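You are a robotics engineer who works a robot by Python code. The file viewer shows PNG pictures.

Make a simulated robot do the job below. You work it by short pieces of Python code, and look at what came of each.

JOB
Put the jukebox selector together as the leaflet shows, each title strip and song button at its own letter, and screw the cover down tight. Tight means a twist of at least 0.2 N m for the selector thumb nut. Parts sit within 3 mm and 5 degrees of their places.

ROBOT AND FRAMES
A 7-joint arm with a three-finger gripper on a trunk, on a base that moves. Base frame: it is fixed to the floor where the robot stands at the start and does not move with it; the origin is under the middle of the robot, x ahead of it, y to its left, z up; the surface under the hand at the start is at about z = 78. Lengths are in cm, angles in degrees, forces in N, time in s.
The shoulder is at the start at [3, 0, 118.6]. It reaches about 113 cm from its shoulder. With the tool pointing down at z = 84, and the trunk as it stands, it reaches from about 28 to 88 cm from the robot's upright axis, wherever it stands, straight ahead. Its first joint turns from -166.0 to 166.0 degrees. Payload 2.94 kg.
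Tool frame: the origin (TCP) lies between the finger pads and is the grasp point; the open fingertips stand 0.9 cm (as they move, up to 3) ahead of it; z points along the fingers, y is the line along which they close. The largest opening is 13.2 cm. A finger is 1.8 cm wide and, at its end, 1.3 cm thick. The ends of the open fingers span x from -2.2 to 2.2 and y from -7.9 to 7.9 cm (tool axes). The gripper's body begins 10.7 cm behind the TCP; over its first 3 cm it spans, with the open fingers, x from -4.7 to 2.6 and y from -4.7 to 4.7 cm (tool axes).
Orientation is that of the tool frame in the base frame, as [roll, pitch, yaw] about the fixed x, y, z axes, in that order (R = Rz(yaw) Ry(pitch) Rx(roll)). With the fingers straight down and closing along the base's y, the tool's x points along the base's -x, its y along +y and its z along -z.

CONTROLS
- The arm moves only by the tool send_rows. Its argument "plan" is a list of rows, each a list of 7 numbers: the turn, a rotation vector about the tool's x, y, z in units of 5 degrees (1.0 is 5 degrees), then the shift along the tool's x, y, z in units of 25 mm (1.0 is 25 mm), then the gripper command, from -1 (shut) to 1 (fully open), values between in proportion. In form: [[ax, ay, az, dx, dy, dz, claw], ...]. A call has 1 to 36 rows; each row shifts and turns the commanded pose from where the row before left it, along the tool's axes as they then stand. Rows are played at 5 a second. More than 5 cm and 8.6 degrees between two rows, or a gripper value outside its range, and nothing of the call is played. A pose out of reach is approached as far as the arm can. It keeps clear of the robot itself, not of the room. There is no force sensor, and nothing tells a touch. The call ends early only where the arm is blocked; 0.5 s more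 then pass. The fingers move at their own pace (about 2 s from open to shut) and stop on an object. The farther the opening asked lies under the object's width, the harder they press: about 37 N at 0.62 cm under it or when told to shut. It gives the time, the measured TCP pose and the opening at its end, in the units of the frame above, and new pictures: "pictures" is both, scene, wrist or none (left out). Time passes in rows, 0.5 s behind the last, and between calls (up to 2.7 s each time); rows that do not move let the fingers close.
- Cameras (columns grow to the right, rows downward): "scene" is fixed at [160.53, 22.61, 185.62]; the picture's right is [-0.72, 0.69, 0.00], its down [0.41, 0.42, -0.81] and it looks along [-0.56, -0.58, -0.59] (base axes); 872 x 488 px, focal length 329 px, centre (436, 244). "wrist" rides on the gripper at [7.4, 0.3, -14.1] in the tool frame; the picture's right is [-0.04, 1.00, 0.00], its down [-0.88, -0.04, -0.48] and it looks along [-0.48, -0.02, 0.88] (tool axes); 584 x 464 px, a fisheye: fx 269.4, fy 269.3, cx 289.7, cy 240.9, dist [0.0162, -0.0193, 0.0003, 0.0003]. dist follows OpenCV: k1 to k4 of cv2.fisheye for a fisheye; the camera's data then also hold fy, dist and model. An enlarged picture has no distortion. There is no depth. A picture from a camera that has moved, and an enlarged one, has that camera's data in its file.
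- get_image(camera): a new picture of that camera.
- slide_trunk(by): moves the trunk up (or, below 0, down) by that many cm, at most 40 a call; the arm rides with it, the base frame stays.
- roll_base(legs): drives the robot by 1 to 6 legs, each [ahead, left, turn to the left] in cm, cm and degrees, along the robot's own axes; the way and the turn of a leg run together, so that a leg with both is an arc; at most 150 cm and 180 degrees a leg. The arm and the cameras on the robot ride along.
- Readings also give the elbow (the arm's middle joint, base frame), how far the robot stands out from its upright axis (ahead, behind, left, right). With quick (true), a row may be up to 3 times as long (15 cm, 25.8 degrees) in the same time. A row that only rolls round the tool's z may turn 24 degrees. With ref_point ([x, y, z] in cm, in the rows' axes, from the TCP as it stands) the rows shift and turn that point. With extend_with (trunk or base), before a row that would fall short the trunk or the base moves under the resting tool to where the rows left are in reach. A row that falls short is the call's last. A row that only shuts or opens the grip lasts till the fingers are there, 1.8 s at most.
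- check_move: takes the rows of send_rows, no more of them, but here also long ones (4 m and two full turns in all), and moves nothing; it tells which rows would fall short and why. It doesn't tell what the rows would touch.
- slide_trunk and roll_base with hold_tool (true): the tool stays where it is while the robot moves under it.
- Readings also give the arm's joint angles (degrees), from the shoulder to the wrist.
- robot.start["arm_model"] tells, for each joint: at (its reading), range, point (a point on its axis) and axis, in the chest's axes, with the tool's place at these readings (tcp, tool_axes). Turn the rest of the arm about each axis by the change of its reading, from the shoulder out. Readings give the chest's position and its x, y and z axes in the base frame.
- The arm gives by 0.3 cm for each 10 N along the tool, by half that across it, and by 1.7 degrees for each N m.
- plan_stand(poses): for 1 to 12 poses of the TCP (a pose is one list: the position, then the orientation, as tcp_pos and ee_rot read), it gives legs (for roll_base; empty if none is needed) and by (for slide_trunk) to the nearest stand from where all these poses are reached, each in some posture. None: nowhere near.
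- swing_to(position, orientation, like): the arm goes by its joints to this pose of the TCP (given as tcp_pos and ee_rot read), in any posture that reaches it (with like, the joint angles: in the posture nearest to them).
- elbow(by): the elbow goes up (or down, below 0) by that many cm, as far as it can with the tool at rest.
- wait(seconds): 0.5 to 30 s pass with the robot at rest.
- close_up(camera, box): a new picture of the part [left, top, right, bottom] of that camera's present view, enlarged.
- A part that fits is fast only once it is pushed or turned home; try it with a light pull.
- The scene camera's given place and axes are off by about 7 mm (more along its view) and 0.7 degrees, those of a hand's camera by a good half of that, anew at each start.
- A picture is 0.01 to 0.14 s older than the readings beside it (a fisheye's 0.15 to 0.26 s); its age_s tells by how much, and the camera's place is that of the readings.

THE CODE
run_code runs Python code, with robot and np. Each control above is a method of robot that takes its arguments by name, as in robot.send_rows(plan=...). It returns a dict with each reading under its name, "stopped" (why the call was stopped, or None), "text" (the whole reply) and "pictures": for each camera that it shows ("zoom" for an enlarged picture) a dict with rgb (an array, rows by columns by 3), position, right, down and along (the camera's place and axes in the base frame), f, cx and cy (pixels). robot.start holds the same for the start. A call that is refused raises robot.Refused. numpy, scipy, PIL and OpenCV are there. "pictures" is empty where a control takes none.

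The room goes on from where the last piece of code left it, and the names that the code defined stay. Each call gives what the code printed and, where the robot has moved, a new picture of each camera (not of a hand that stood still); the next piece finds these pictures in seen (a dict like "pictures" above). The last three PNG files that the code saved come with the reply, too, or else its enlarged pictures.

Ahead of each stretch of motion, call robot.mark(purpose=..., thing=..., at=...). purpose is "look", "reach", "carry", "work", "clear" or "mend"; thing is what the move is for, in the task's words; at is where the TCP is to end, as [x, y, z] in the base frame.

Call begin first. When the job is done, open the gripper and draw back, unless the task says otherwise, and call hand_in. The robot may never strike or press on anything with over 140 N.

Request:
begin()

```text
The code runs in /workdir/runs/start0.
clock: 0.0
tcp_pos: [34.71, -40.5, 105.31]
ee_rot: [180.0, -0.1, 180.0]
finger_gap: 13.2
joint angles: [52.2, 8.1, 22.8, 102.5, 0.0, 46.5, -52.2]
elbow: [14.21, -14.37, 157.97]
trunk travel left (down, up): [-25.0, 29.0]
robot x, y, heading: [0.01, -0.6, 0.1]
stands out: [41.1, 27.0, 27.0, 49.4]
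chest position: [0.36, -0.24, 118.64]
chest axes: [[1.0, 0.0, -0.0027], [0.0, 1.0, 0.002], [0.0027, -0.002, 1.0]]
at 0 s; pictures: scene, wrist
```

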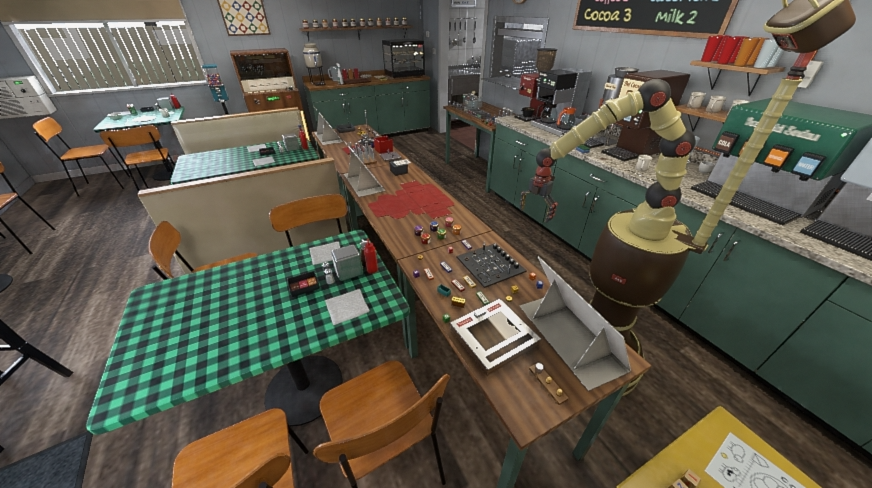

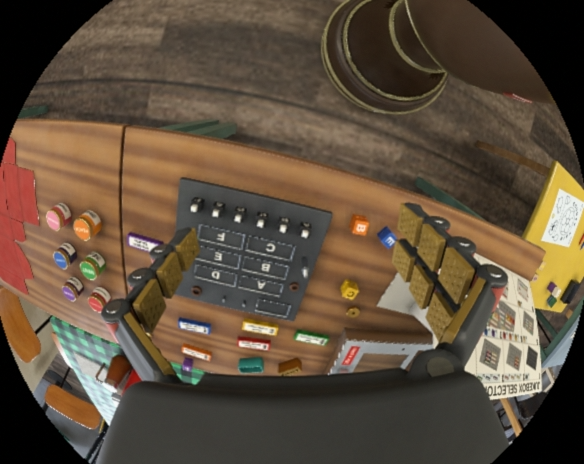

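```python
from PIL import Image
import cv2
print(robot.start.keys())
print(robot.start['arm_model'])
for k,p in robot.start['pictures'].items():
    print(k,{a:b for a,b in p.items() if a!='rgb'})
z1=robot.close_up(camera='scene',box=[405,220,590,380])
z2=robot.close_up(camera='wrist',box=[120,160,420,400])
z3=robot.close_up(camera='wrist',box=[440,260,570,410])
print({a:b for a,b in z2['pictures']['zoom'].items() if a!='rgb'})
```

```text
dict_keys(['stopped', 'text', 'clock', 'tcp_pos', 'ee_rot', 'finger_gap', 'joint angles', 'elbow', 'trunk travel left (down, up)', 'robot x, y, heading', 'stands out', 'chest position', 'chest axes', 'pictures', 'arm_model'])
{'at': [52.17, 8.12, 22.8, 102.49, 0.03, 46.47, -52.19], 'range': [[-164.0, 164.0], [-84.0, 118.0], [-26.0, 95.0], [2.0, 147.0], [-164.0, 164.0], [-115.0, 115.0], [-172.0, 172.0]], 'point': [[2.72, 0.2, -17.69], [2.68, 0.23, 0.11], [4.55, -2.22, 22.26], [13.74, -14.08, 39.35], [21.39, -23.93, 33.34], [33.95, -40.07, 14.11], [33.98, -40.1, 7.11]], 'axis': [[0.0027, -0.002, -1.0], [0.7899, 0.6133, 0.001], [0.7899, 0.6133, 0.001], [0.7899, 0.6133, 0.001], [0.4474, -0.5751, -0.6849], [0.7901, 0.6129, 0.0014], [0.0043, -0.0033, -1.0]], 'slides': [False, False, False, False, False, False, False], 'tcp': [34.07, -40.16, -12.69], 'tool_axes': [[-1.0, 0.0002, -0.0043], [0.0002, 1.0, -0.0033], [0.0043, -0.0033, -1.0]]}
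scene {'position': array([160.53,  22.61, 185.62]), 'right': array([-0.7197,  0.6943,  0.    ]), 'down': array([ 0.4076,  0.4225, -0.8095]), 'along': array([-0.562 , -0.5826, -0.5871]), 'f': 328.8, 'cx': 436.0, 'cy': 244.0, 'age_s': 0.042}
wrist {'position': array([ 27.07, -40.34, 119.43]), 'right': array([4.320e-02, 9.991e-01, 8.000e-04]), 'down': array([ 0.8789, -0.0384,  0.4755]), 'along': array([ 0.4752, -0.0199, -0.8797]), 'f': 269.4, 'cx': 289.7, 'cy': 240.9, 'fy': 269.3, 'dist': array([ 0.0162, -0.0193,  0.0003,  0.0003]), 'model': 'fisheye', 'age_s': 0.242}
{'position': array([ 27.07, -40.34, 119.43]), 'right': array([4.320e-02, 9.991e-01, 8.000e-04]), 'down': array([ 0.8789, -0.0384,  0.4755]), 'along': array([ 0.4752, -0.0199, -0.8797]), 'f': 401.4, 'cx': 341.4, 'cy': 203.7, 'age_s': 0.242}
at 0 s; pictures: 002_zoom.png, 003_zoom.png, 004_zoom.png
```

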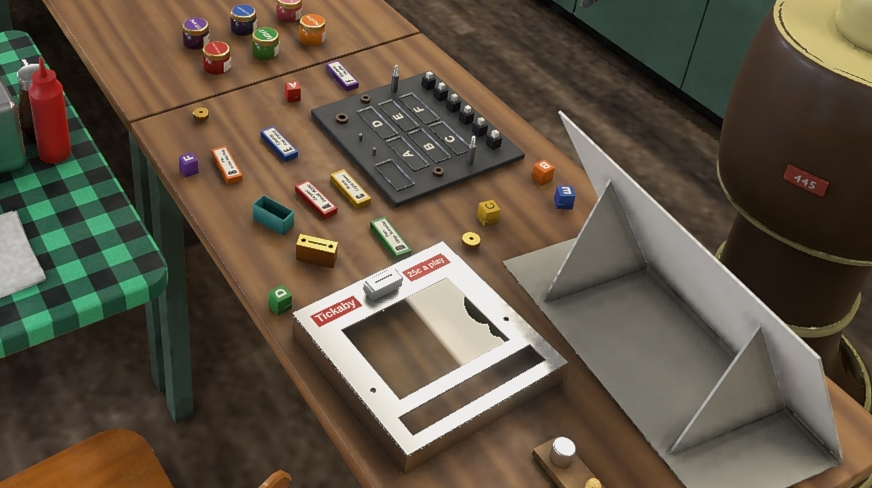

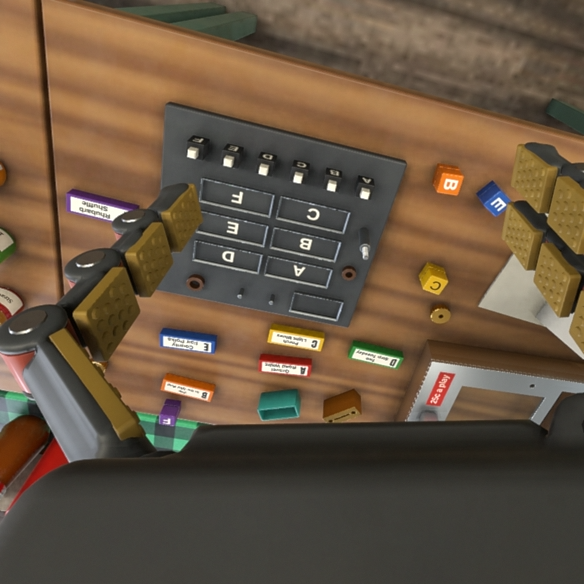

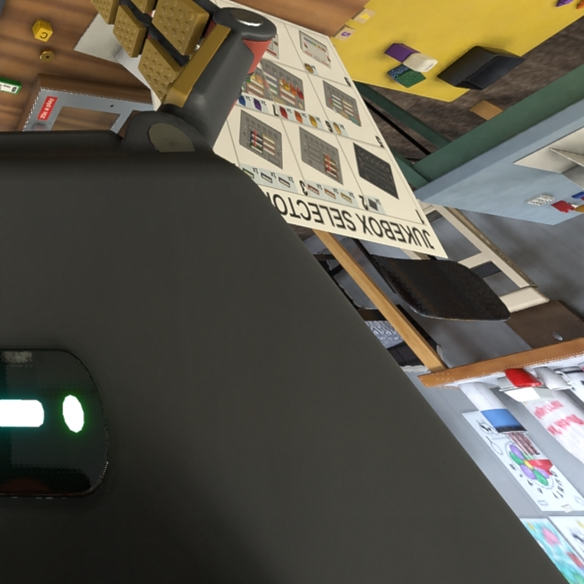

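```python
from scipy.spatial.transform import Rotation as Rot
def ray(p,u,v):
    x=(u-p['cx'])/p['f']; y=(v-p['cy'])/p.get('fy',p['f'])
    if p.get('model')=='fisheye':
        td=np.hypot(x,y); k=p['dist']; t=td
        for _ in range(20):
            t2=t*t
            fv=t*(1+k[0]*t2+k[1]*t2**2+k[2]*t2**3+k[3]*t2**4)-td
            t-=fv/(1+3*k[0]*t2+5*k[1]*t2**2+7*k[2]*t2**3+9*k[3]*t2**4)
        s=np.sin(t)/max(td,1e-9); d=np.array([x*s,y*s,np.cos(t)])
    else: d=np.array([x,y,1.])
    d=d[0]*p['right']+d[1]*p['down']+d[2]*p['along']
    return d/np.linalg.norm(d)
def hit(p,u,v,z):
    d=ray(p,u,v); t=(z-p['position'][2])/d[2]; return p['position']+t*d
def proj(p,X):
    X=np.asarray(X,float)-p['position']
    x=X@p['right']; y=X@p['down']; z=X@p['along']
    if p.get('model')=='fisheye':
        r=np.hypot(x,y); t=np.arctan2(r,z); k=p['dist']; t2=t*t
        td=t*(1+k[0]*t2+k[1]*t2**2+k[2]*t2**3+k[3]*t2**4)
        s=td/np.maximum(r,1e-9)
        return np.stack([p['cx']+p['f']*x*s,p['cy']+p['fy']*y*s],-1)
    return np.stack([p['cx']+p['f']*x/z,p['cy']+p['f']*y/z],-1)
def tri(*obs):
    A=np.zeros((3,3)); b=np.zeros(3)
    for p,u,v in obs:
        d=ray(p,u,v); M=np.eye(3)-np.outer(d,d); A+=M; b+=M@p['position']
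    X=np.linalg.solve(A,b)
    res=[np.linalg.norm(np.cross(X-p['position'],ray(p,u,v))) for p,u,v in obs]
    return X,np.round(res,2)
np.set_printoptions(precision=2,suppress=True,linewidth=150)
S0=robot.start['pictures']['scene']; W0=robot.start['pictures']['wrist']
Z1=z1['pictures']['zoom'];Z2=z2['pictures']['zoom'];Z3=z3['pictures']['zoom']
print('plate corners')
for a,b in [((311,110),(158,290)),((420,72),(166,103)),((524,154),(407,160)),((397,202),(349,326))]:
    print(tri((Z1,*a),(Z2,*b)))
for n,a,b in [('Bbtn',(543,167),(449,183)),('Cbtn',(488,205),(432,282)),('nut',(470,238),(440,316)),('Fbtn',(188,160),(168,416))]:
    print(n,tri((Z1,*a),(Z2,*b)))
print('leaflet top',tri((S0,539,257),(Z3,445,257)), tri((S0,624,337),(Z3,445,257)))
for uv in [(504,263),(578,240),(838,460),(690,486),(294,317),(445,245),(567,363),(407,457),(563,452)]:
    print(uv,hit(Z1,*uv,78))
z4=robot.close_up(camera='scene',box=[500,240,660,420])
z5=robot.close_up(camera='scene',box=[440,235,540,300])
z6=robot.close_up(camera='scene',box=[405,255,505,325])
```

```text
plate corners
(array([ 59.92, -65.66,  80.38]), array([0.84, 0.84]))
(array([ 36.92, -59.66,  79.59]), array([1.41, 1.41]))
(array([ 43.36, -34.57,  80.63]), array([0.42, 0.42]))
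(array([ 66.79, -41.5 ,  80.51]), array([0.54, 0.54]))
Bbtn (array([ 45.45, -30.2 ,  81.99]), array([0.23, 0.23]))
Cbtn (array([ 58.6 , -31.15,  81.82]), array([0.31, 0.31]))
nut (array([ 65.17, -29.48,  80.72]), array([0.31, 0.31]))
Fbtn (array([ 83.94, -69.97,  81.1 ]), array([0.69, 0.69]))
leaflet top (array([ 56.74, -17.18, 109.16]), array([7.49, 7.49])) (array([ 76.53,  15.87, 105.32]), array([0.4, 0.4]))
(504, 263) [ 63.38 -24.73  78.  ]
(578, 240) [ 51.57 -19.75  78.  ]
(838, 460) [61.46 21.25 78.  ]
(690, 486) [77.37 10.58 78.  ]
(294, 317) [ 92.49 -38.93  78.  ]
(445, 245) [ 66.63 -32.86  78.  ]
(567, 363) [72.33 -8.83 78.  ]
(407, 457) [ 98.16 -14.71  78.  ]
(563, 452) [84.14 -2.12 78.  ]
at 0 s; pictures: 005_zoom.png, 006_zoom.png, 007_zoom.png
```

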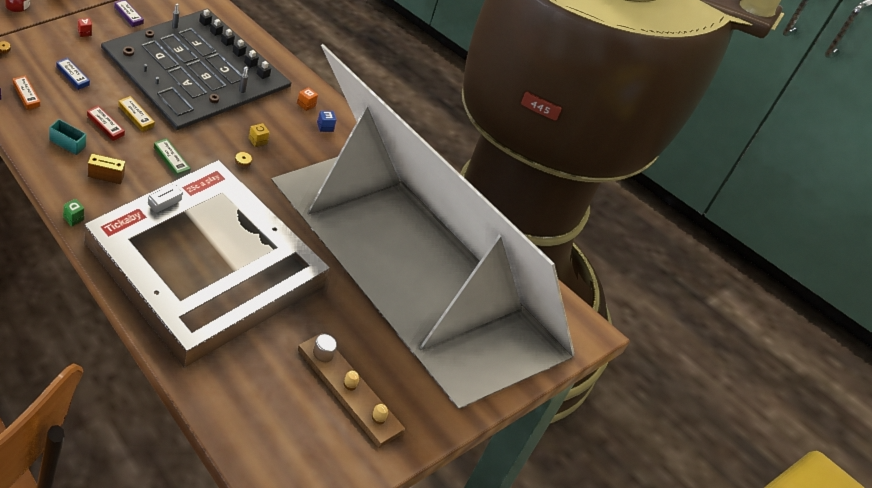

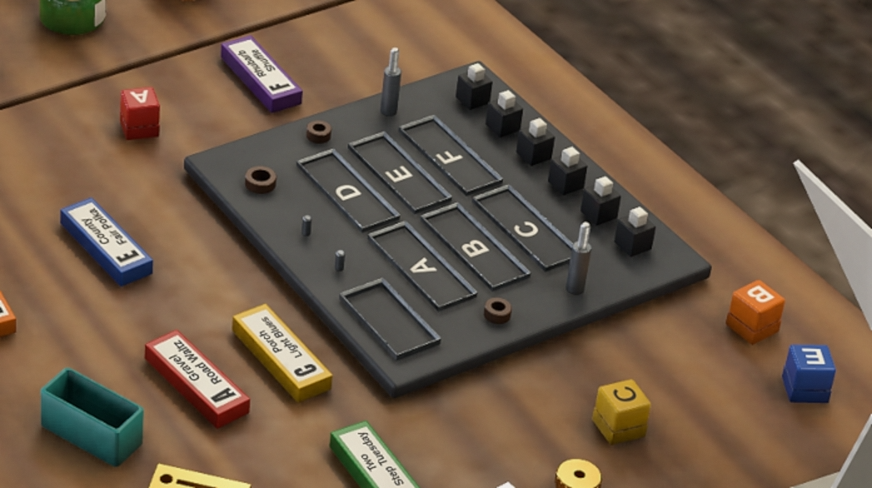

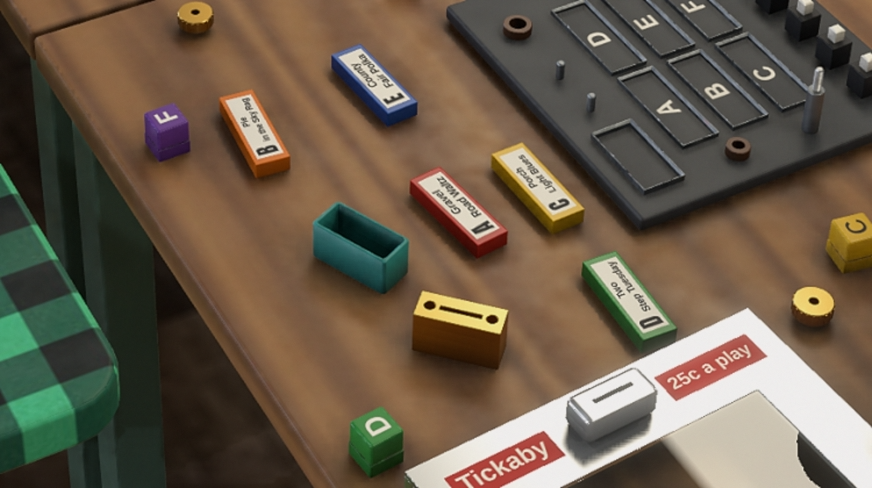

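```python
def R_of(e): return Rot.from_euler('xyz',e,degrees=True)
RD=R_of([180,0,180])
def down(yaw=0,pitch=0,roll=0):
    # yaw about base z; pitch>0 leans the fingers forward (away from the camera side)
    return Rot.from_euler('z',yaw,degrees=True)*Rot.from_euler('y',-pitch,degrees=True)*Rot.from_euler('x',roll,degrees=True)*RD
last=robot.start
def cur(): return np.array(last['tcp_pos'],float),R_of(last['ee_rot'])
p0,R0=cur()
CAM_T=R0.inv().apply(W0['position']-p0)
CAM_AX=np.array([R0.inv().apply(W0[k]) for k in('right','down','along')])
print(CAM_T,CAM_AX)
def camat(p,R):
    c={k:W0[k] for k in('f','fy','cx','cy','dist','model')}
    c['position']=np.array(p)+R.apply(CAM_T)
    for k,a in zip(('right','down','along'),CAM_AX): c[k]=R.apply(a)
    return c
L=[hit(S0,539,257,105.3),np.array([76.5,15.9,105.3]),np.array([61.5,21.2,78]),np.array([50,-19.5,78])]
print(L)
for p,yaw,pit in [((37,-24,108),30,25),((36,-20,106),30,30),((36,-15,106),20,30),((36,-25,106),35,30)]:
    print(p,yaw,pit,proj(camat(p,down(yaw,pit)),np.array(L)).round(0).tolist())
def rows_from(poses,grips,p=None,R=None):
    if p is None: p,R=cur()
    rows=[]
    for (q,Q),g in zip(poses,grips):
        rv=(R.inv()*Q).as_rotvec(degrees=True)/5
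        d=R.inv().apply(q-p)/2.5
        rows.append([float(x) for x in (*rv,*d,g)])
        p,R=q,Q
    return rows
def g_of(w): return float(np.clip(w/13.2*2-1,-1,1))
def seg(p,R,q,Q,v=4.5,w=8.0,n=None):
    q=np.array(q,float)
    rv=(R.inv()*Q).as_rotvec()
    if n is None: n=int(max(1,np.ceil(np.linalg.norm(q-p)/v-1e-6),np.ceil(np.degrees(np.linalg.norm(rv))/w-1e-6)))
    return [(p+(q-p)*(i+1)/n,R*Rot.from_rotvec(rv*(i+1)/n)) for i in range(n)]
P=seg(p0,R0,(36,-20,106),down(30,30))
print(robot.check_move(plan=rows_from(P,[1]*len(P)))['text'])
```

```text
[  7.66   0.16 -14.11] [[-0.04  1.   -0.  ]
 [-0.88 -0.04 -0.48]
 [-0.48 -0.02  0.88]]
[array([ 60.46, -22.59, 105.3 ]), array([ 76.5,  15.9, 105.3]), array([61.5, 21.2, 78. ]), array([ 50. , -19.5,  78. ])]
(37, -24, 108) 30 25 [[219.0, 320.0], [358.0, 360.0], [395.0, 244.0], [275.0, 149.0]]
(36, -20, 106) 30 30 [[189.0, 318.0], [343.0, 350.0], [383.0, 231.0], [249.0, 136.0]]
(36, -15, 106) 20 30 [[183.0, 318.0], [364.0, 346.0], [398.0, 217.0], [234.0, 133.0]]
(36, -25, 106) 35 30 [[209.0, 321.0], [338.0, 352.0], [380.0, 241.0], [269.0, 145.0]]
every row is in reach
at 0 s; pictures: scene, wrist
```

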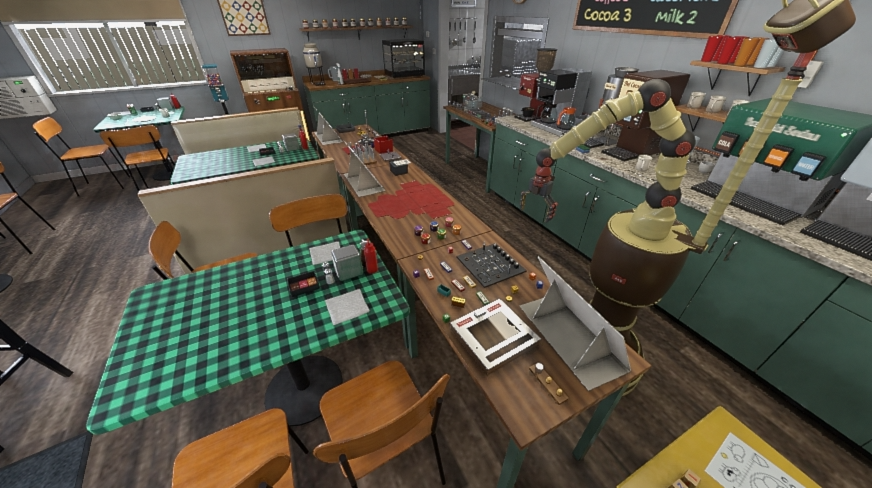

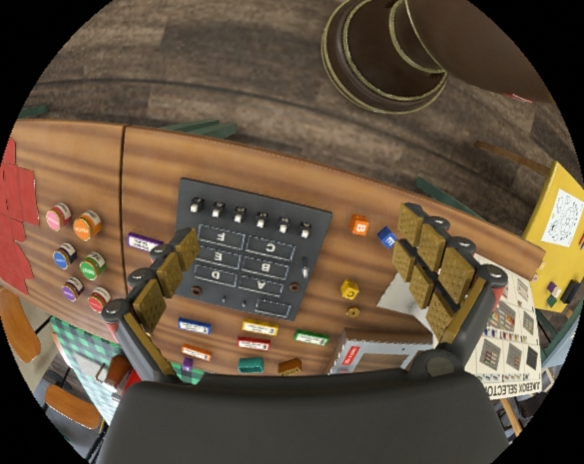

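```python
def zoom(cam,box): return robot.close_up(camera=cam,box=[int(round(b)) for b in box])['pictures']['zoom']
A0={}
A0['plate']=zoom('wrist',[170,165,340,335])
A0['far']=zoom('wrist',[165,290,345,400])
A0['left']=zoom('wrist',[320,200,420,330])
def play(poses,grips,pictures=None,**kw):
    global last
    if np.isscalar(grips): grips=[grips]*len(poses)
    rows=rows_from(poses,grips)
    assert len(rows)<=36,len(rows)
    a=dict(plan=rows,**kw)
    if pictures: a['pictures']=pictures
    last=robot.send_rows(**a)
    p,R=cur()
    print('t',last['clock'],'tcp',p,'err',p-poses[-1][0],'rot',np.round(last['ee_rot'],1),'rerr',(R*poses[-1][1].inv()).as_rotvec(degrees=True),'gap',last['finger_gap'],'stopped',last['stopped'])
    return last
robot.mark(purpose='look',thing='leaflet',at=[36.5,-23,106.5])
r=play(seg(*cur(),(36.5,-23,106.5),down(32,29)),1,'wrist')
print(r['text'])
W1=r['pictures']['wrist']
LZ=zoom('wrist',[185,125,405,365])
Image.fromarray(LZ['rgb'][::-1,::-1]).save('l0.png')
```

```text
t 2.4 tcp [ 36.36 -23.17 106.88] err [-0.14 -0.17  0.38] rot [-179.9   28.9 -148.2] rerr [-0.13  0.04 -0.25] gap 13.2 stopped None
clock: 2.4
tcp_pos: [36.36, -23.17, 106.88]
ee_rot: [-179.9, 28.9, -148.2]
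finger_gap: 13.2
joint angles: [53.7, -11.1, 32.8, 118.9, 42.8, 45.4, -117.8]
elbow: [7.54, -6.22, 159.66]
joints allow a turn about the tool's z of: [290.0, -60.0]
trunk travel left (down, up): [-25.0, 29.0]
robot x, y, heading: [0.01, -0.6, 0.1]
stands out: [41.5, 27.0, 27.0, 35.3]
chest position: [0.09, 0.04, 118.42]
chest axes: [[1.0, 0.0, -0.0018], [0.0, 1.0, 0.0007], [0.0018, -0.0007, 1.0]]
at 2 s; pictures: scene, wrist, l0.png
```

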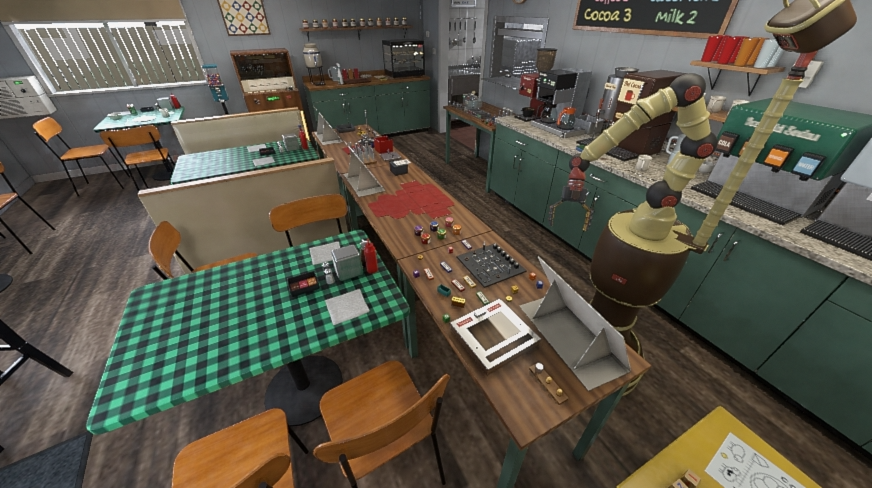

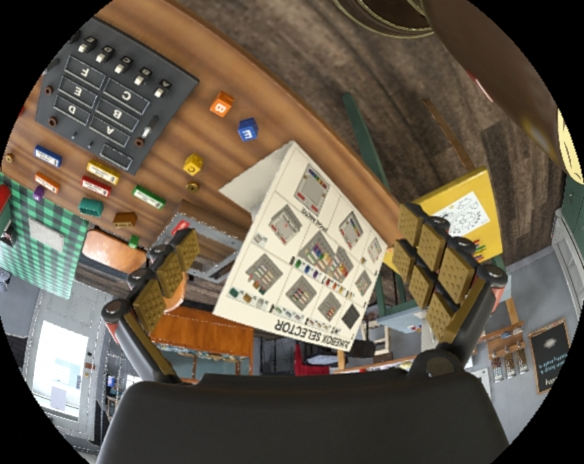

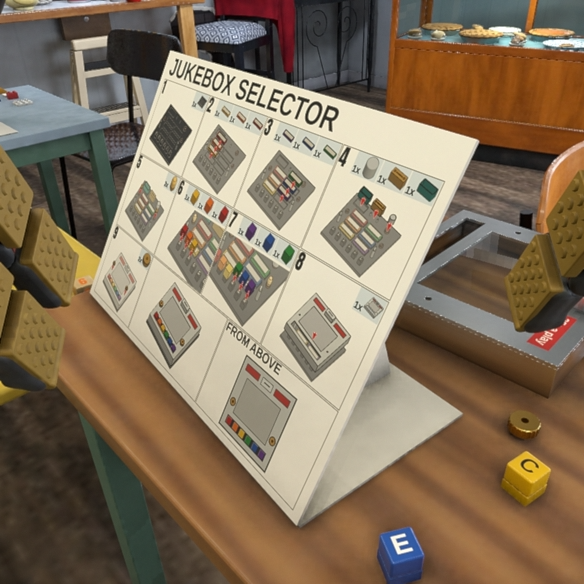

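```python
def fl(u,v): return (583-u,583-v)
cs=[fl(170,53),fl(478,139),fl(299,527),fl(90,292)]
rays=[ray(LZ,*c) for c in cs]
C=LZ['position']
# parallelogram: a*r0 - b*r1 + c*r2 - d*r3 = 0
M=np.stack([rays[0],-rays[1],rays[2],-rays[3]],1)
t=np.linalg.svd(M)[2][-1]; t=t*np.sign(t[0])
t=t*(78.3-C[2])/(t[2]*rays[2][2])
LC=np.array([C+a*r_ for a,r_ in zip(t,rays)]); print(LC)
Wd=np.linalg.norm(LC[1]-LC[0]); Hd=np.linalg.norm(LC[3]-LC[0]); print(Wd,Hd)
def rect_leaf(a0,a1,b0,b1,name,W=1000):
    H=int(W*(b1-b0)*Hd/((a1-a0)*Wd))
    a,b=np.meshgrid(np.linspace(a0,a1,W),np.linspace(b0,b1,H))
    X=LC[0]+a[...,None]*(LC[1]-LC[0])+b[...,None]*(LC[3]-LC[0])
    uv=proj(W1,X); lo=uv.reshape(-1,2).min(0)-3; hi=uv.reshape(-1,2).max(0)+3
    c=(lo+hi)/2; h=max(hi-lo)/2*1.05
    z=zoom('wrist',[c[0]-h,c[1]-h,c[0]+h,c[1]+h])
    m=proj(z,X).astype(np.float32)
    im=cv2.remap(z['rgb'],m[...,0],m[...,1],cv2.INTER_CUBIC)
    Image.fromarray(im).save(name)
rect_leaf(0,.5,.08,.42,'l1.png',1200)
rect_leaf(.5,1,.08,.42,'l2.png',1200)
rect_leaf(0,.5,.38,.72,'l3.png',1200)
```

```text
[[ 78.45  18.45 104.64]
 [ 61.79 -21.62 104.49]
 [ 47.62 -15.82  78.3 ]
 [ 64.28  24.24  78.45]]
43.38723993811356 30.332742752678715
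at 2 s; pictures: l1.png, l2.png, l3.png
```

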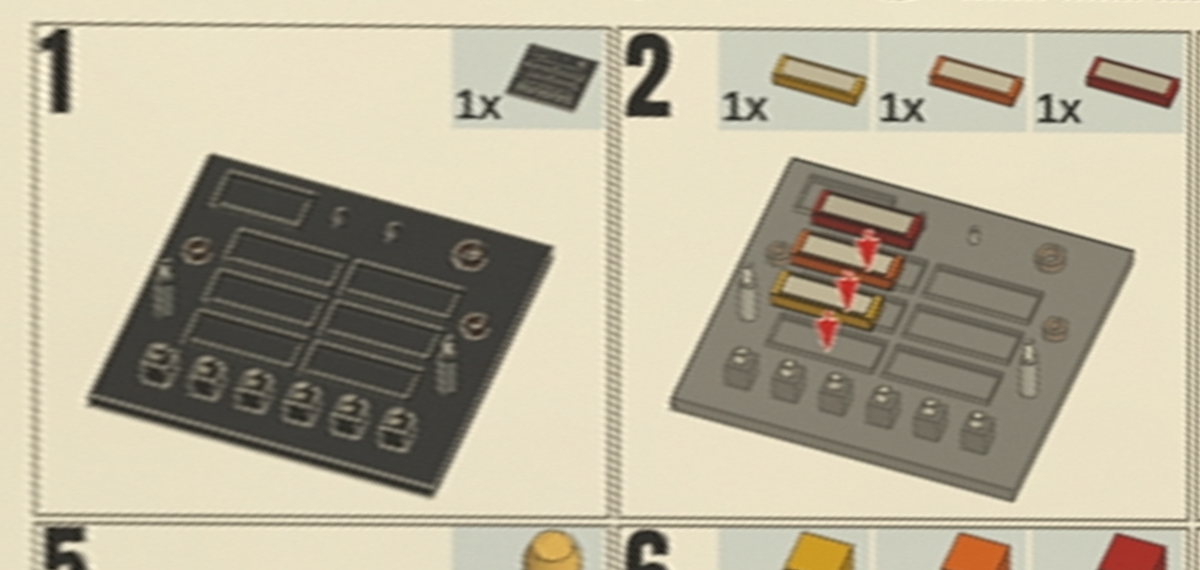

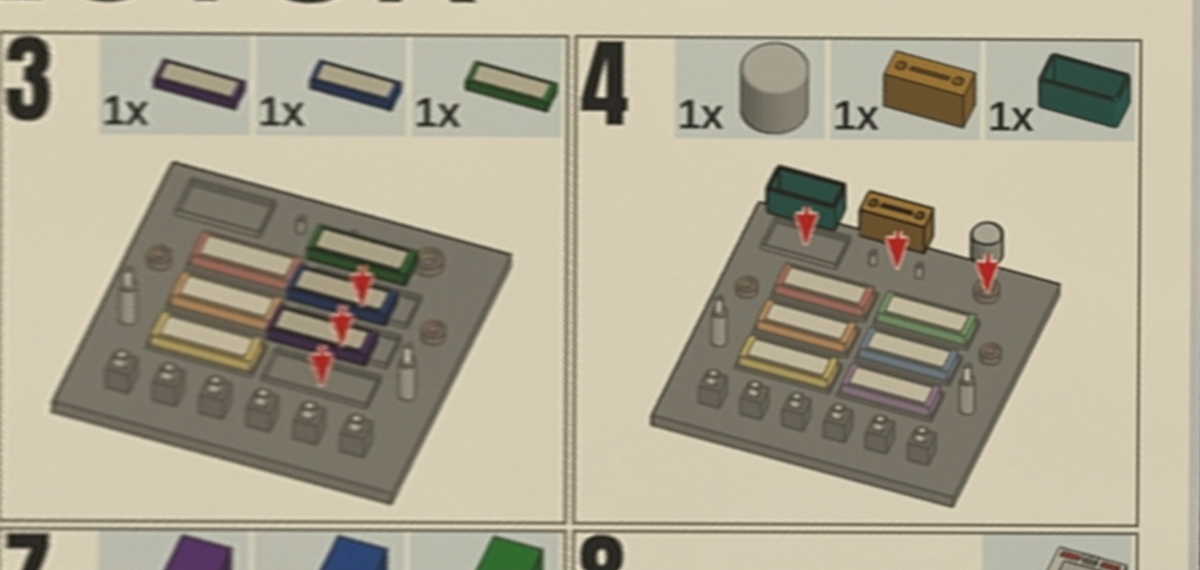

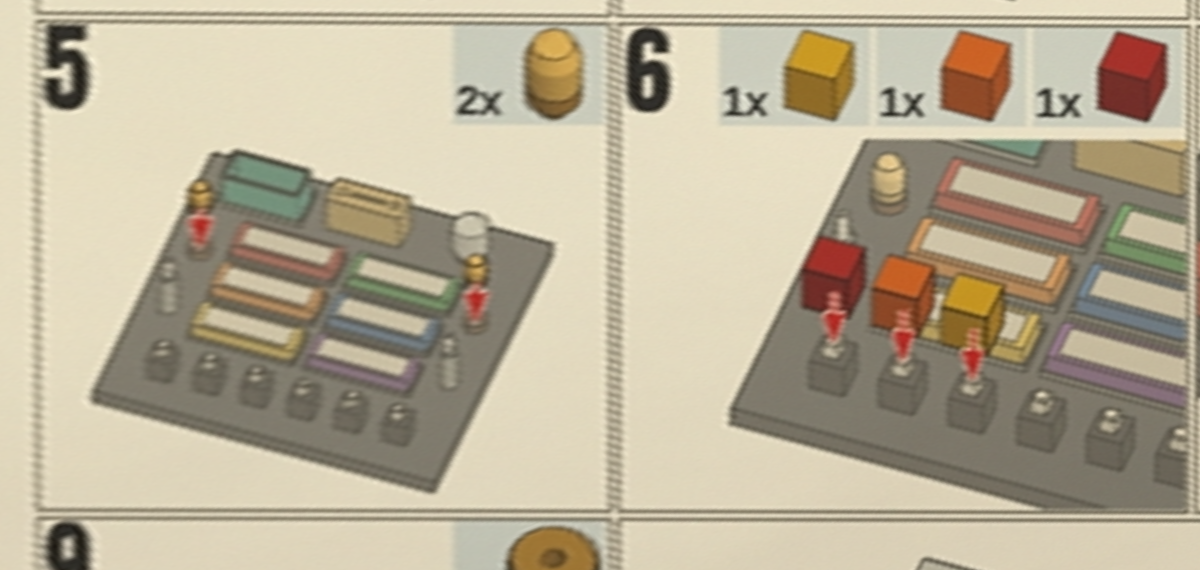

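```python
rect_leaf(.5,1,.38,.72,'l4.png',1200)
rect_leaf(0,.5,.66,1,'l5.png',1200)
rect_leaf(.5,1,.66,1,'l6.png',1200)
```

```text
at 2 s; pictures: l4.png, l5.png, l6.png
```

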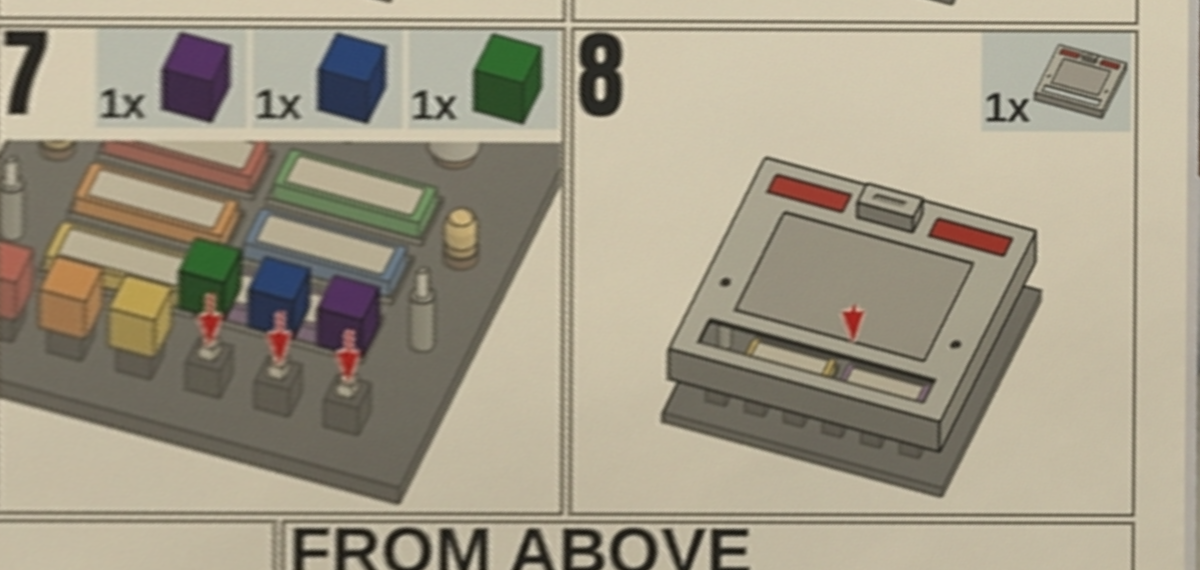

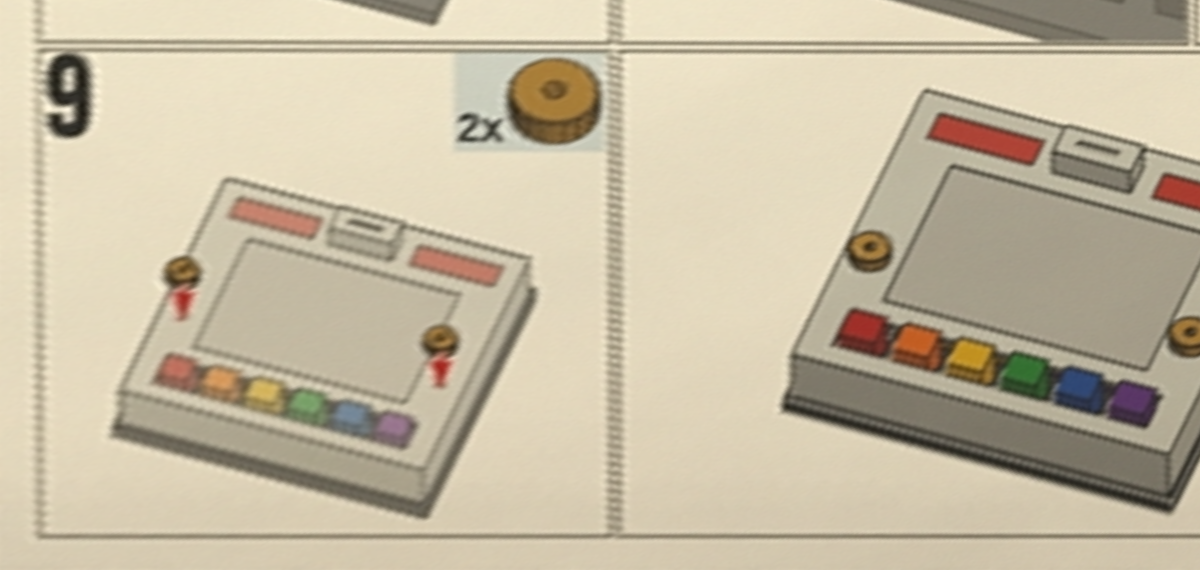

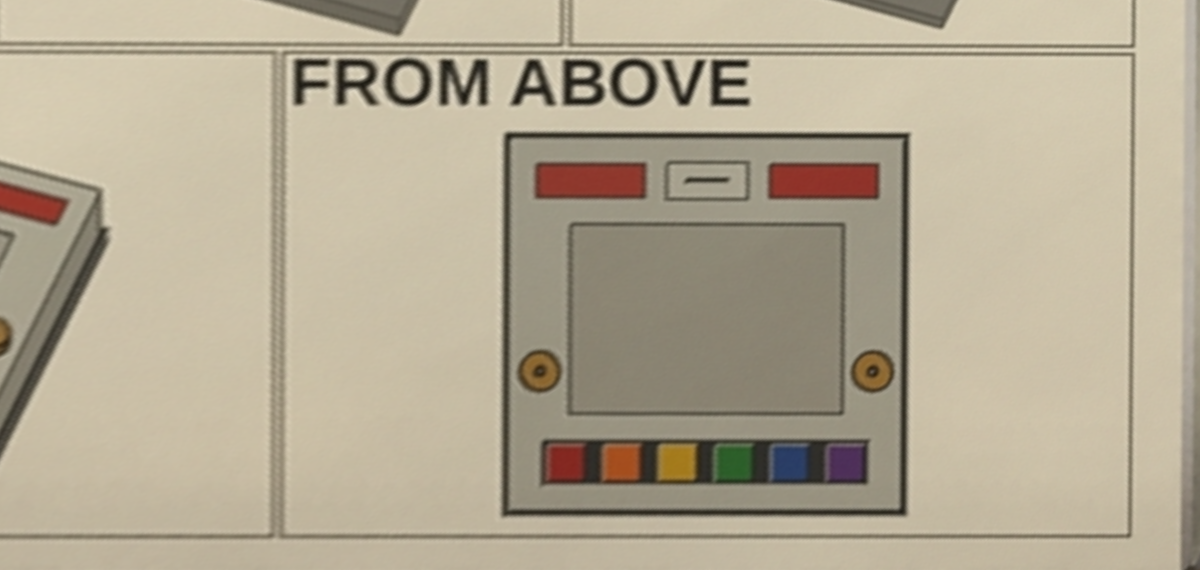

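```python
A1={}
A1['plate']=zoom('wrist',[20,10,210,200])
A1['left']=zoom('wrist',[160,80,280,200])
A1['far']=zoom('wrist',[0,130,180,260])
POSE1=cur(); POSE0=(p0,R0)
SZ={}
SZ['lamps']=zoom('scene',[515,350,590,410])
SZ['cover']=zoom('scene',[440,292,560,376])
def save(p,name,flip=False):
    Image.fromarray(p['rgb'][::-1,::-1] if flip else p['rgb']).save(name)
save(A1['plate'],'a.png');save(SZ['lamps'],'b.png');save(SZ['cover'],'c.png')
```

```text
at 2 s; pictures: a.png, b.png, c.png
```

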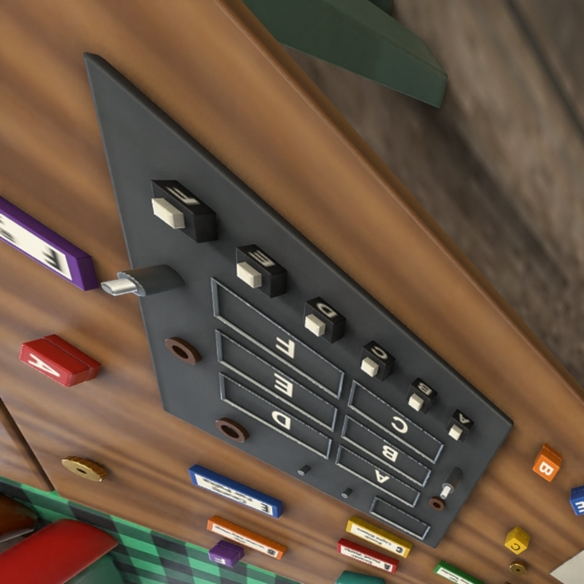

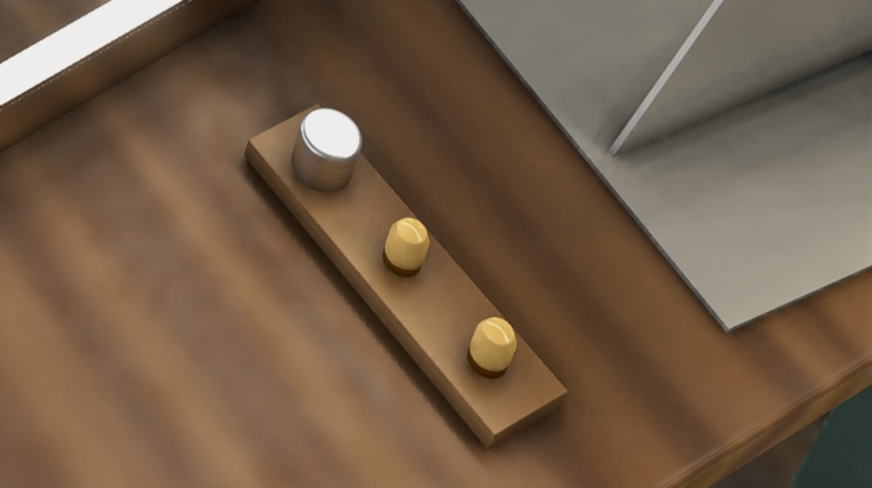

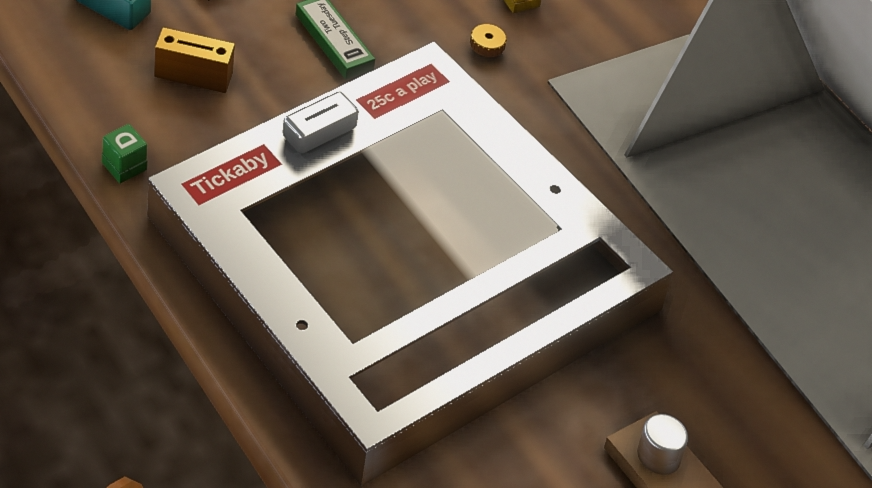

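```python
save(A0['plate'],'a.png');save(A0['far'],'b.png');save(A0['left'],'c.png')
```

```text
at 2 s; pictures: a.png, b.png, c.png
```

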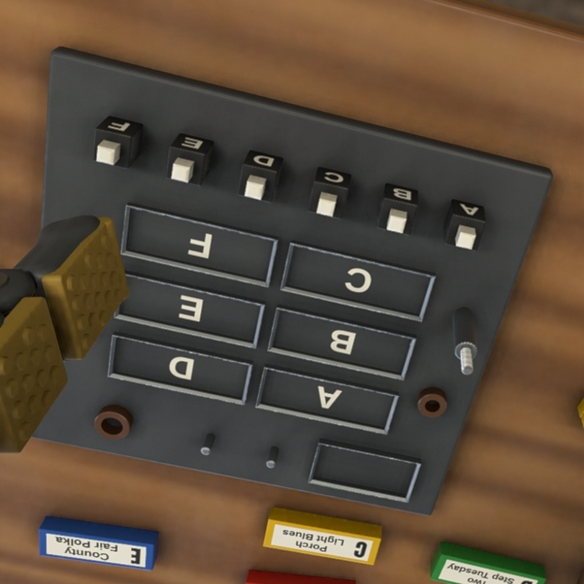

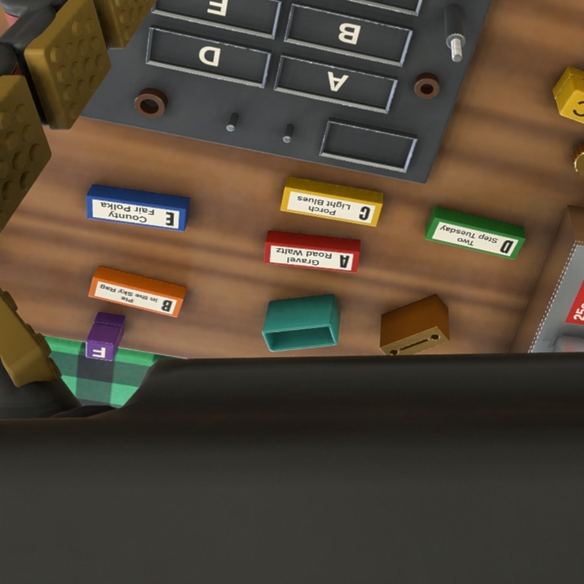

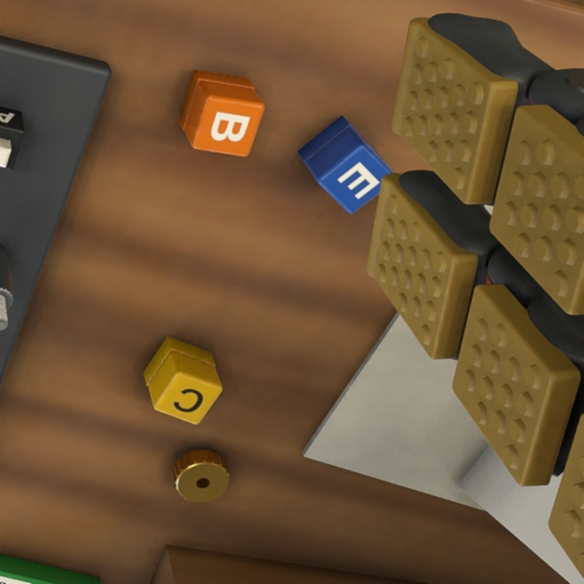

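```python
pts={'sF':((106,153),(164,213)),'sE':((181,171),(245,272)),'sD':((254,188),(313,325)),'sC':((326,205),(368,367)),'sB':((396,222),(415,403)),'sA':((465,238),(454,433)),
'can':((112,423),(229,429)),'lampL':((432,404),(436,504)),'pinR':((205,451),(301,473)),'pinL':((270,464),(345,496)),'studL':((467,370),(444,496)),
'cNR':((53,50),(85,53)),'cNL':((551,173),(511,425)),'cFL':((431,514),(433,548)),'pF':((125,207),(211,279)),'pC':((436,277),(443,446))}
T={}
for k,(a,b) in pts.items():
    T[k],res=tri((A0['plate'],*a),(A1['plate'],*b)); print(k,T[k],res)
def ortho(p,c,z,half,yaw=0,ppc=None,size=900,grid=True):
    # top view: picture up = +u (depth), picture left = +v
    hu,hv=(half,half) if np.isscalar(half) else half
    if ppc is None: ppc=size/(2*max(hu,hv))
    eu=np.array([np.cos(np.radians(yaw)),np.sin(np.radians(yaw)),0]); ev=np.array([-eu[1],eu[0],0])
    H=int(2*hu*ppc);W=int(2*hv*ppc)
    j,i=np.meshgrid(np.arange(W),np.arange(H))
    X=np.array([c[0],c[1],z])+((H/2-i)/ppc)[...,None]*eu+((W/2-j)/ppc)[...,None]*ev
    m=proj(p,X).astype(np.float32)
    im=cv2.remap(np.ascontiguousarray(p['rgb']),m[...,0],m[...,1],cv2.INTER_CUBIC)
    f=lambda jj,ii: np.array([c[0],c[1],z])+(H/2-ii)/ppc*eu+(W/2-jj)/ppc*ev
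    return im,f
im,f=ortho(W0,(62,-50),79,30,-15);Image.fromarray(im).save('a.png')
im,f=ortho(Z1,(72,-35),79,(30,45),-15,size=1200);Image.fromarray(im).save('b.png')
```

```text
sF [ 41.42 -56.45  80.38] [0.11 0.11]
sE [ 42.49 -52.94  80.29] [0.19 0.19]
sD [ 43.7  -49.4   80.17] [0.12 0.12]
sC [ 44.8  -45.81  80.22] [0.11 0.11]
sB [ 46.06 -42.26  80.01] [0.09 0.09]
sA [ 47.08 -38.66  80.19] [0.07 0.07]
can [ 60.16 -60.98  78.14] [0.14 0.14]
lampL [ 59.56 -40.8   78.2 ] [0.08 0.08]
pinR [ 62.39 -55.35  78.56] [0.08 0.08]
pinL [ 63.93 -51.42  78.3 ] [0.05 0.05]
studL [ 53.99 -38.78  82.4 ] [0.09 0.09]
cNR [ 36.93 -59.17  77.32] [0.13 0.13]
cNL [ 44.92 -33.75  77.07] [0.05 0.05]
cFL [ 69.1  -41.2   77.94] [0.09 0.09]
pF [ 45.63 -57.25  77.6 ] [0.12 0.12]
pC [ 50.68 -40.25  77.94] [0.06 0.06]
at 2 s; pictures: a.png, b.png
```

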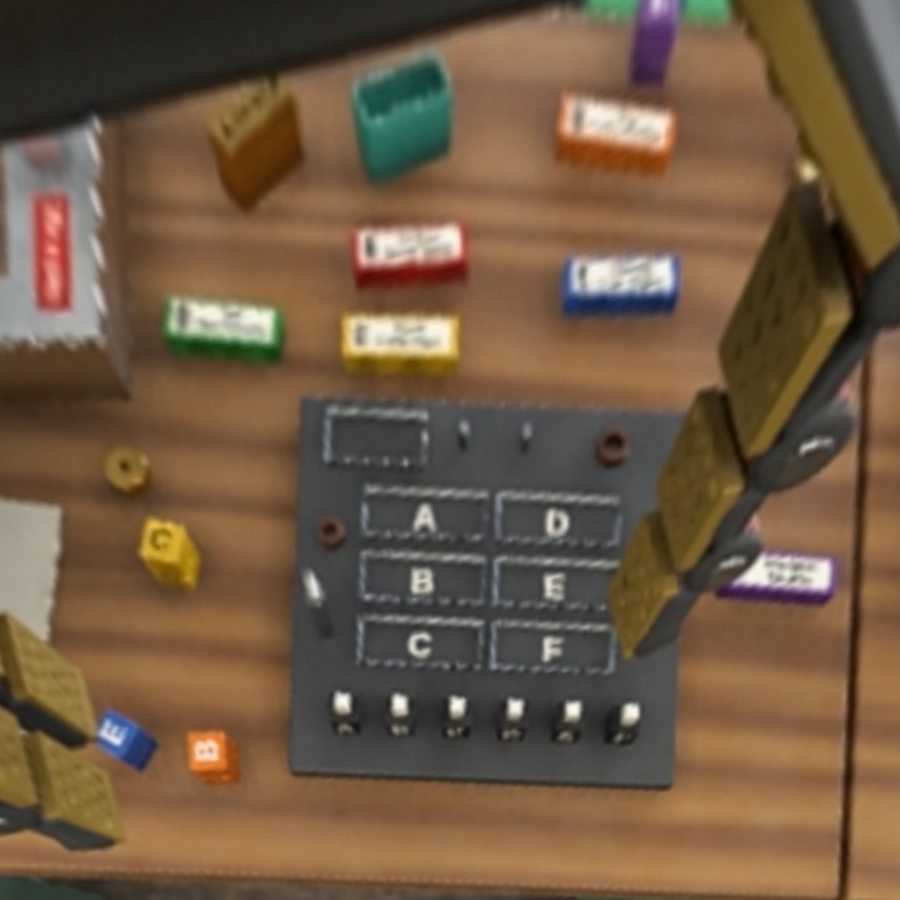

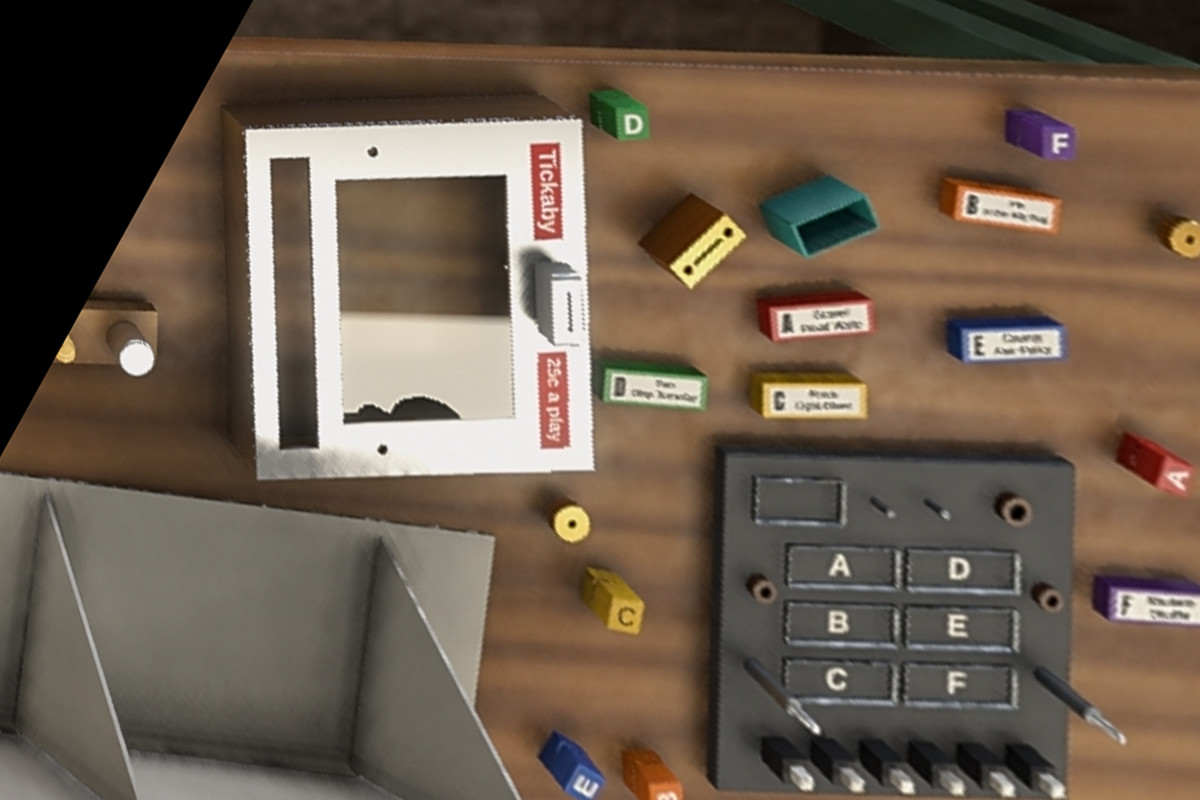

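```python
for W,(p,R) in ((W0,POSE0),(W1,POSE1)):
    print(R.inv().apply(W['position']-p).round(3).tolist(), np.array([R.inv().apply(W[k]) for k in('right','down','along')]).round(4).tolist())
print(robot.start['text'])
for k,p in seen.items(): print(k,{a:(b.tolist() if hasattr(b,'tolist') else b) for a,b in p.items() if a!='rgb'})
print(W1['position'].tolist())
for n,uv in [('can',(330,133)),('l1',(408,228)),('l2',(495,328))]:
    print(n,hit(SZ['lamps'],*uv,82))
print(hit(SZ['cover'],320,107,84), hit(Z1,200,112,79),hit(Z1,188,157,80.5),hit(Z1,281,293,80.5),hit(Z1,293,85,80.5))
```

```text
[7.665, 0.16, -14.107] [[-0.0432, 0.9991, -0.0009], [-0.8781, -0.0384, -0.477], [-0.4767, -0.0199, 0.8789]]
[7.74, 0.176, -14.256] [[-0.043, 0.9991, 0.0013], [-0.8781, -0.0372, -0.477], [-0.4765, -0.0217, 0.8789]]
clock: 0.0
tcp_pos: [34.71, -40.5, 105.31]
ee_rot: [180.0, -0.1, 180.0]
finger_gap: 13.2
joint angles: [52.2, 8.1, 22.8, 102.5, 0.0, 46.5, -52.2]
elbow: [14.21, -14.37, 157.97]
trunk travel left (down, up): [-25.0, 29.0]
robot x, y, heading: [0.01, -0.6, 0.1]
stands out: [41.1, 27.0, 27.0, 49.4]
chest position: [0.36, -0.24, 118.64]
chest axes: [[1.0, 0.0, -0.0027], [0.0, 1.0, 0.002], [0.0027, -0.002, 1.0]]
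scene {'position': [160.53, 22.61, 185.62], 'right': [-0.7197, 0.6943, 0.0], 'down': [0.4076, 0.4225, -0.8095], 'along': [-0.562, -0.5826, -0.5871], 'f': 328.8, 'cx': 436.0, 'cy': 244.0, 'age_s': 0.05}
wrist {'position': [24.64, -30.2, 115.62], 'right': [-0.4932, 0.8697, 0.0181], 'down': [0.4766, 0.2527, 0.842], 'along': [0.7278, 0.4239, -0.5391], 'f': 269.4, 'cx': 289.7, 'cy': 240.9, 'fy': 269.3, 'dist': [0.0162, -0.0193, 0.0003, 0.0003], 'model': 'fisheye', 'age_s': 0.217}
[24.64, -30.2, 115.62]
can [86.25 -1.52 82.  ]
l1 [87.85  3.22 82.  ]
l2 [89.27  8.04 82.  ]
[ 82.55 -32.11  84.  ] [ 72.35 -80.79  79.  ] [ 82.73 -71.97  80.5 ] [ 92.33 -41.66  80.5 ] [ 56.72 -73.72  80.5 ]
at 2 s; pictures: none, as the robot has not moved
```

```python
YAW=-17.6
EU=np.array([np.cos(np.radians(YAW)),np.sin(np.radians(YAW)),0]); EV=np.array([-EU[1],EU[0],0])
uv_=lambda X: np.array([X@EU,X@EV,X[2]])
xy_=lambda u,v,z: u*EU+v*EV+np.array([0,0,z])
for n,p,uv,z in [('Fb',A0['far'],(99,352),80.5),('Bs',A0['far'],(135,300),79.2),('Cs',A0['far'],(328,208),79.2),('edge',W0,(300,164),78),('edge',W0,(126,125),78),('edge',W0,(520,243),78),('Eb',A0['left'],(357,180),80.5),('nut2',A1['plate'],(82,468),79),('Fb',A1['plate'],(222,557),80.5)]:
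    X=hit(p,*uv,z); print(n,X,uv_(X))
for n,p,uv,z in [('Fb',Z1,(188,157),80.5),('Bs',Z1,(227,162),79.2),('Cs',Z1,(350,184),79.2),('Db',Z1,(281,293),80.5),('nut2',Z1,(200,112),79),('l2',SZ['lamps'],(495,328),82),('Eb',Z1,(565,192),80.5)]:
    X=hit(p,*uv,z); print('scene',n,X,uv_(X))
def P6(X,yaw): return [float(x) for x in (*X,180,0,(180+yaw+180)%360-180)]
ps=[P6(xy_(100,-43,82),72),P6(xy_(92,-55,82),0),P6(xy_(82,35,84),0),P6(xy_(100,-12,82),72),P6(xy_(52,-10,82),72),P6(xy_(57,-30,84),72)]
print(robot.plan_stand(poses=ps)['text'])
```

```text
Fb [ 85.35 -70.09  80.5 ] [102.54 -41.    80.5 ]
Bs [ 80.41 -66.26  79.2 ] [ 96.68 -38.84  79.2 ]
Cs [ 70.29 -48.83  79.2 ] [ 81.76 -25.29  79.2 ]
edge [ 35.98 -39.1   78.  ] [ 46.11 -26.39  78.  ]
edge [ 26.22 -67.69  78.  ] [ 45.46 -56.59  78.  ]
edge [52.38 12.99 78.  ] [46.   28.22 78.  ]
Eb [ 48.88 -23.98  80.5 ] [53.85 -8.08 80.5 ]
nut2 [ 73.53 -77.42  79.  ] [ 93.49 -51.56  79.  ]
Fb [ 83.39 -68.63  80.5 ] [100.23 -40.2   80.5 ]
scene Fb [ 82.73 -71.97  80.5 ] [100.62 -43.59  80.5 ]
scene Bs [ 78.06 -67.85  79.2 ] [ 94.92 -41.07  79.2 ]
scene Cs [ 67.74 -50.62  79.2 ] [ 79.88 -27.77  79.2 ]
scene Db [ 92.33 -41.66  80.5 ] [100.6  -11.79  80.5 ]
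scene nut2 [ 72.35 -80.79  79.  ] [ 93.39 -55.14  79.  ]
scene l2 [89.27  8.04 82.  ] [82.66 34.66 82.  ]
scene Eb [ 46.49 -25.61  80.5 ] [ 52.06 -10.36  80.5 ]
legs: [[15.0, -30.0, 0.0]]
by: -10.0
at 2 s; pictures: scene, wrist
```

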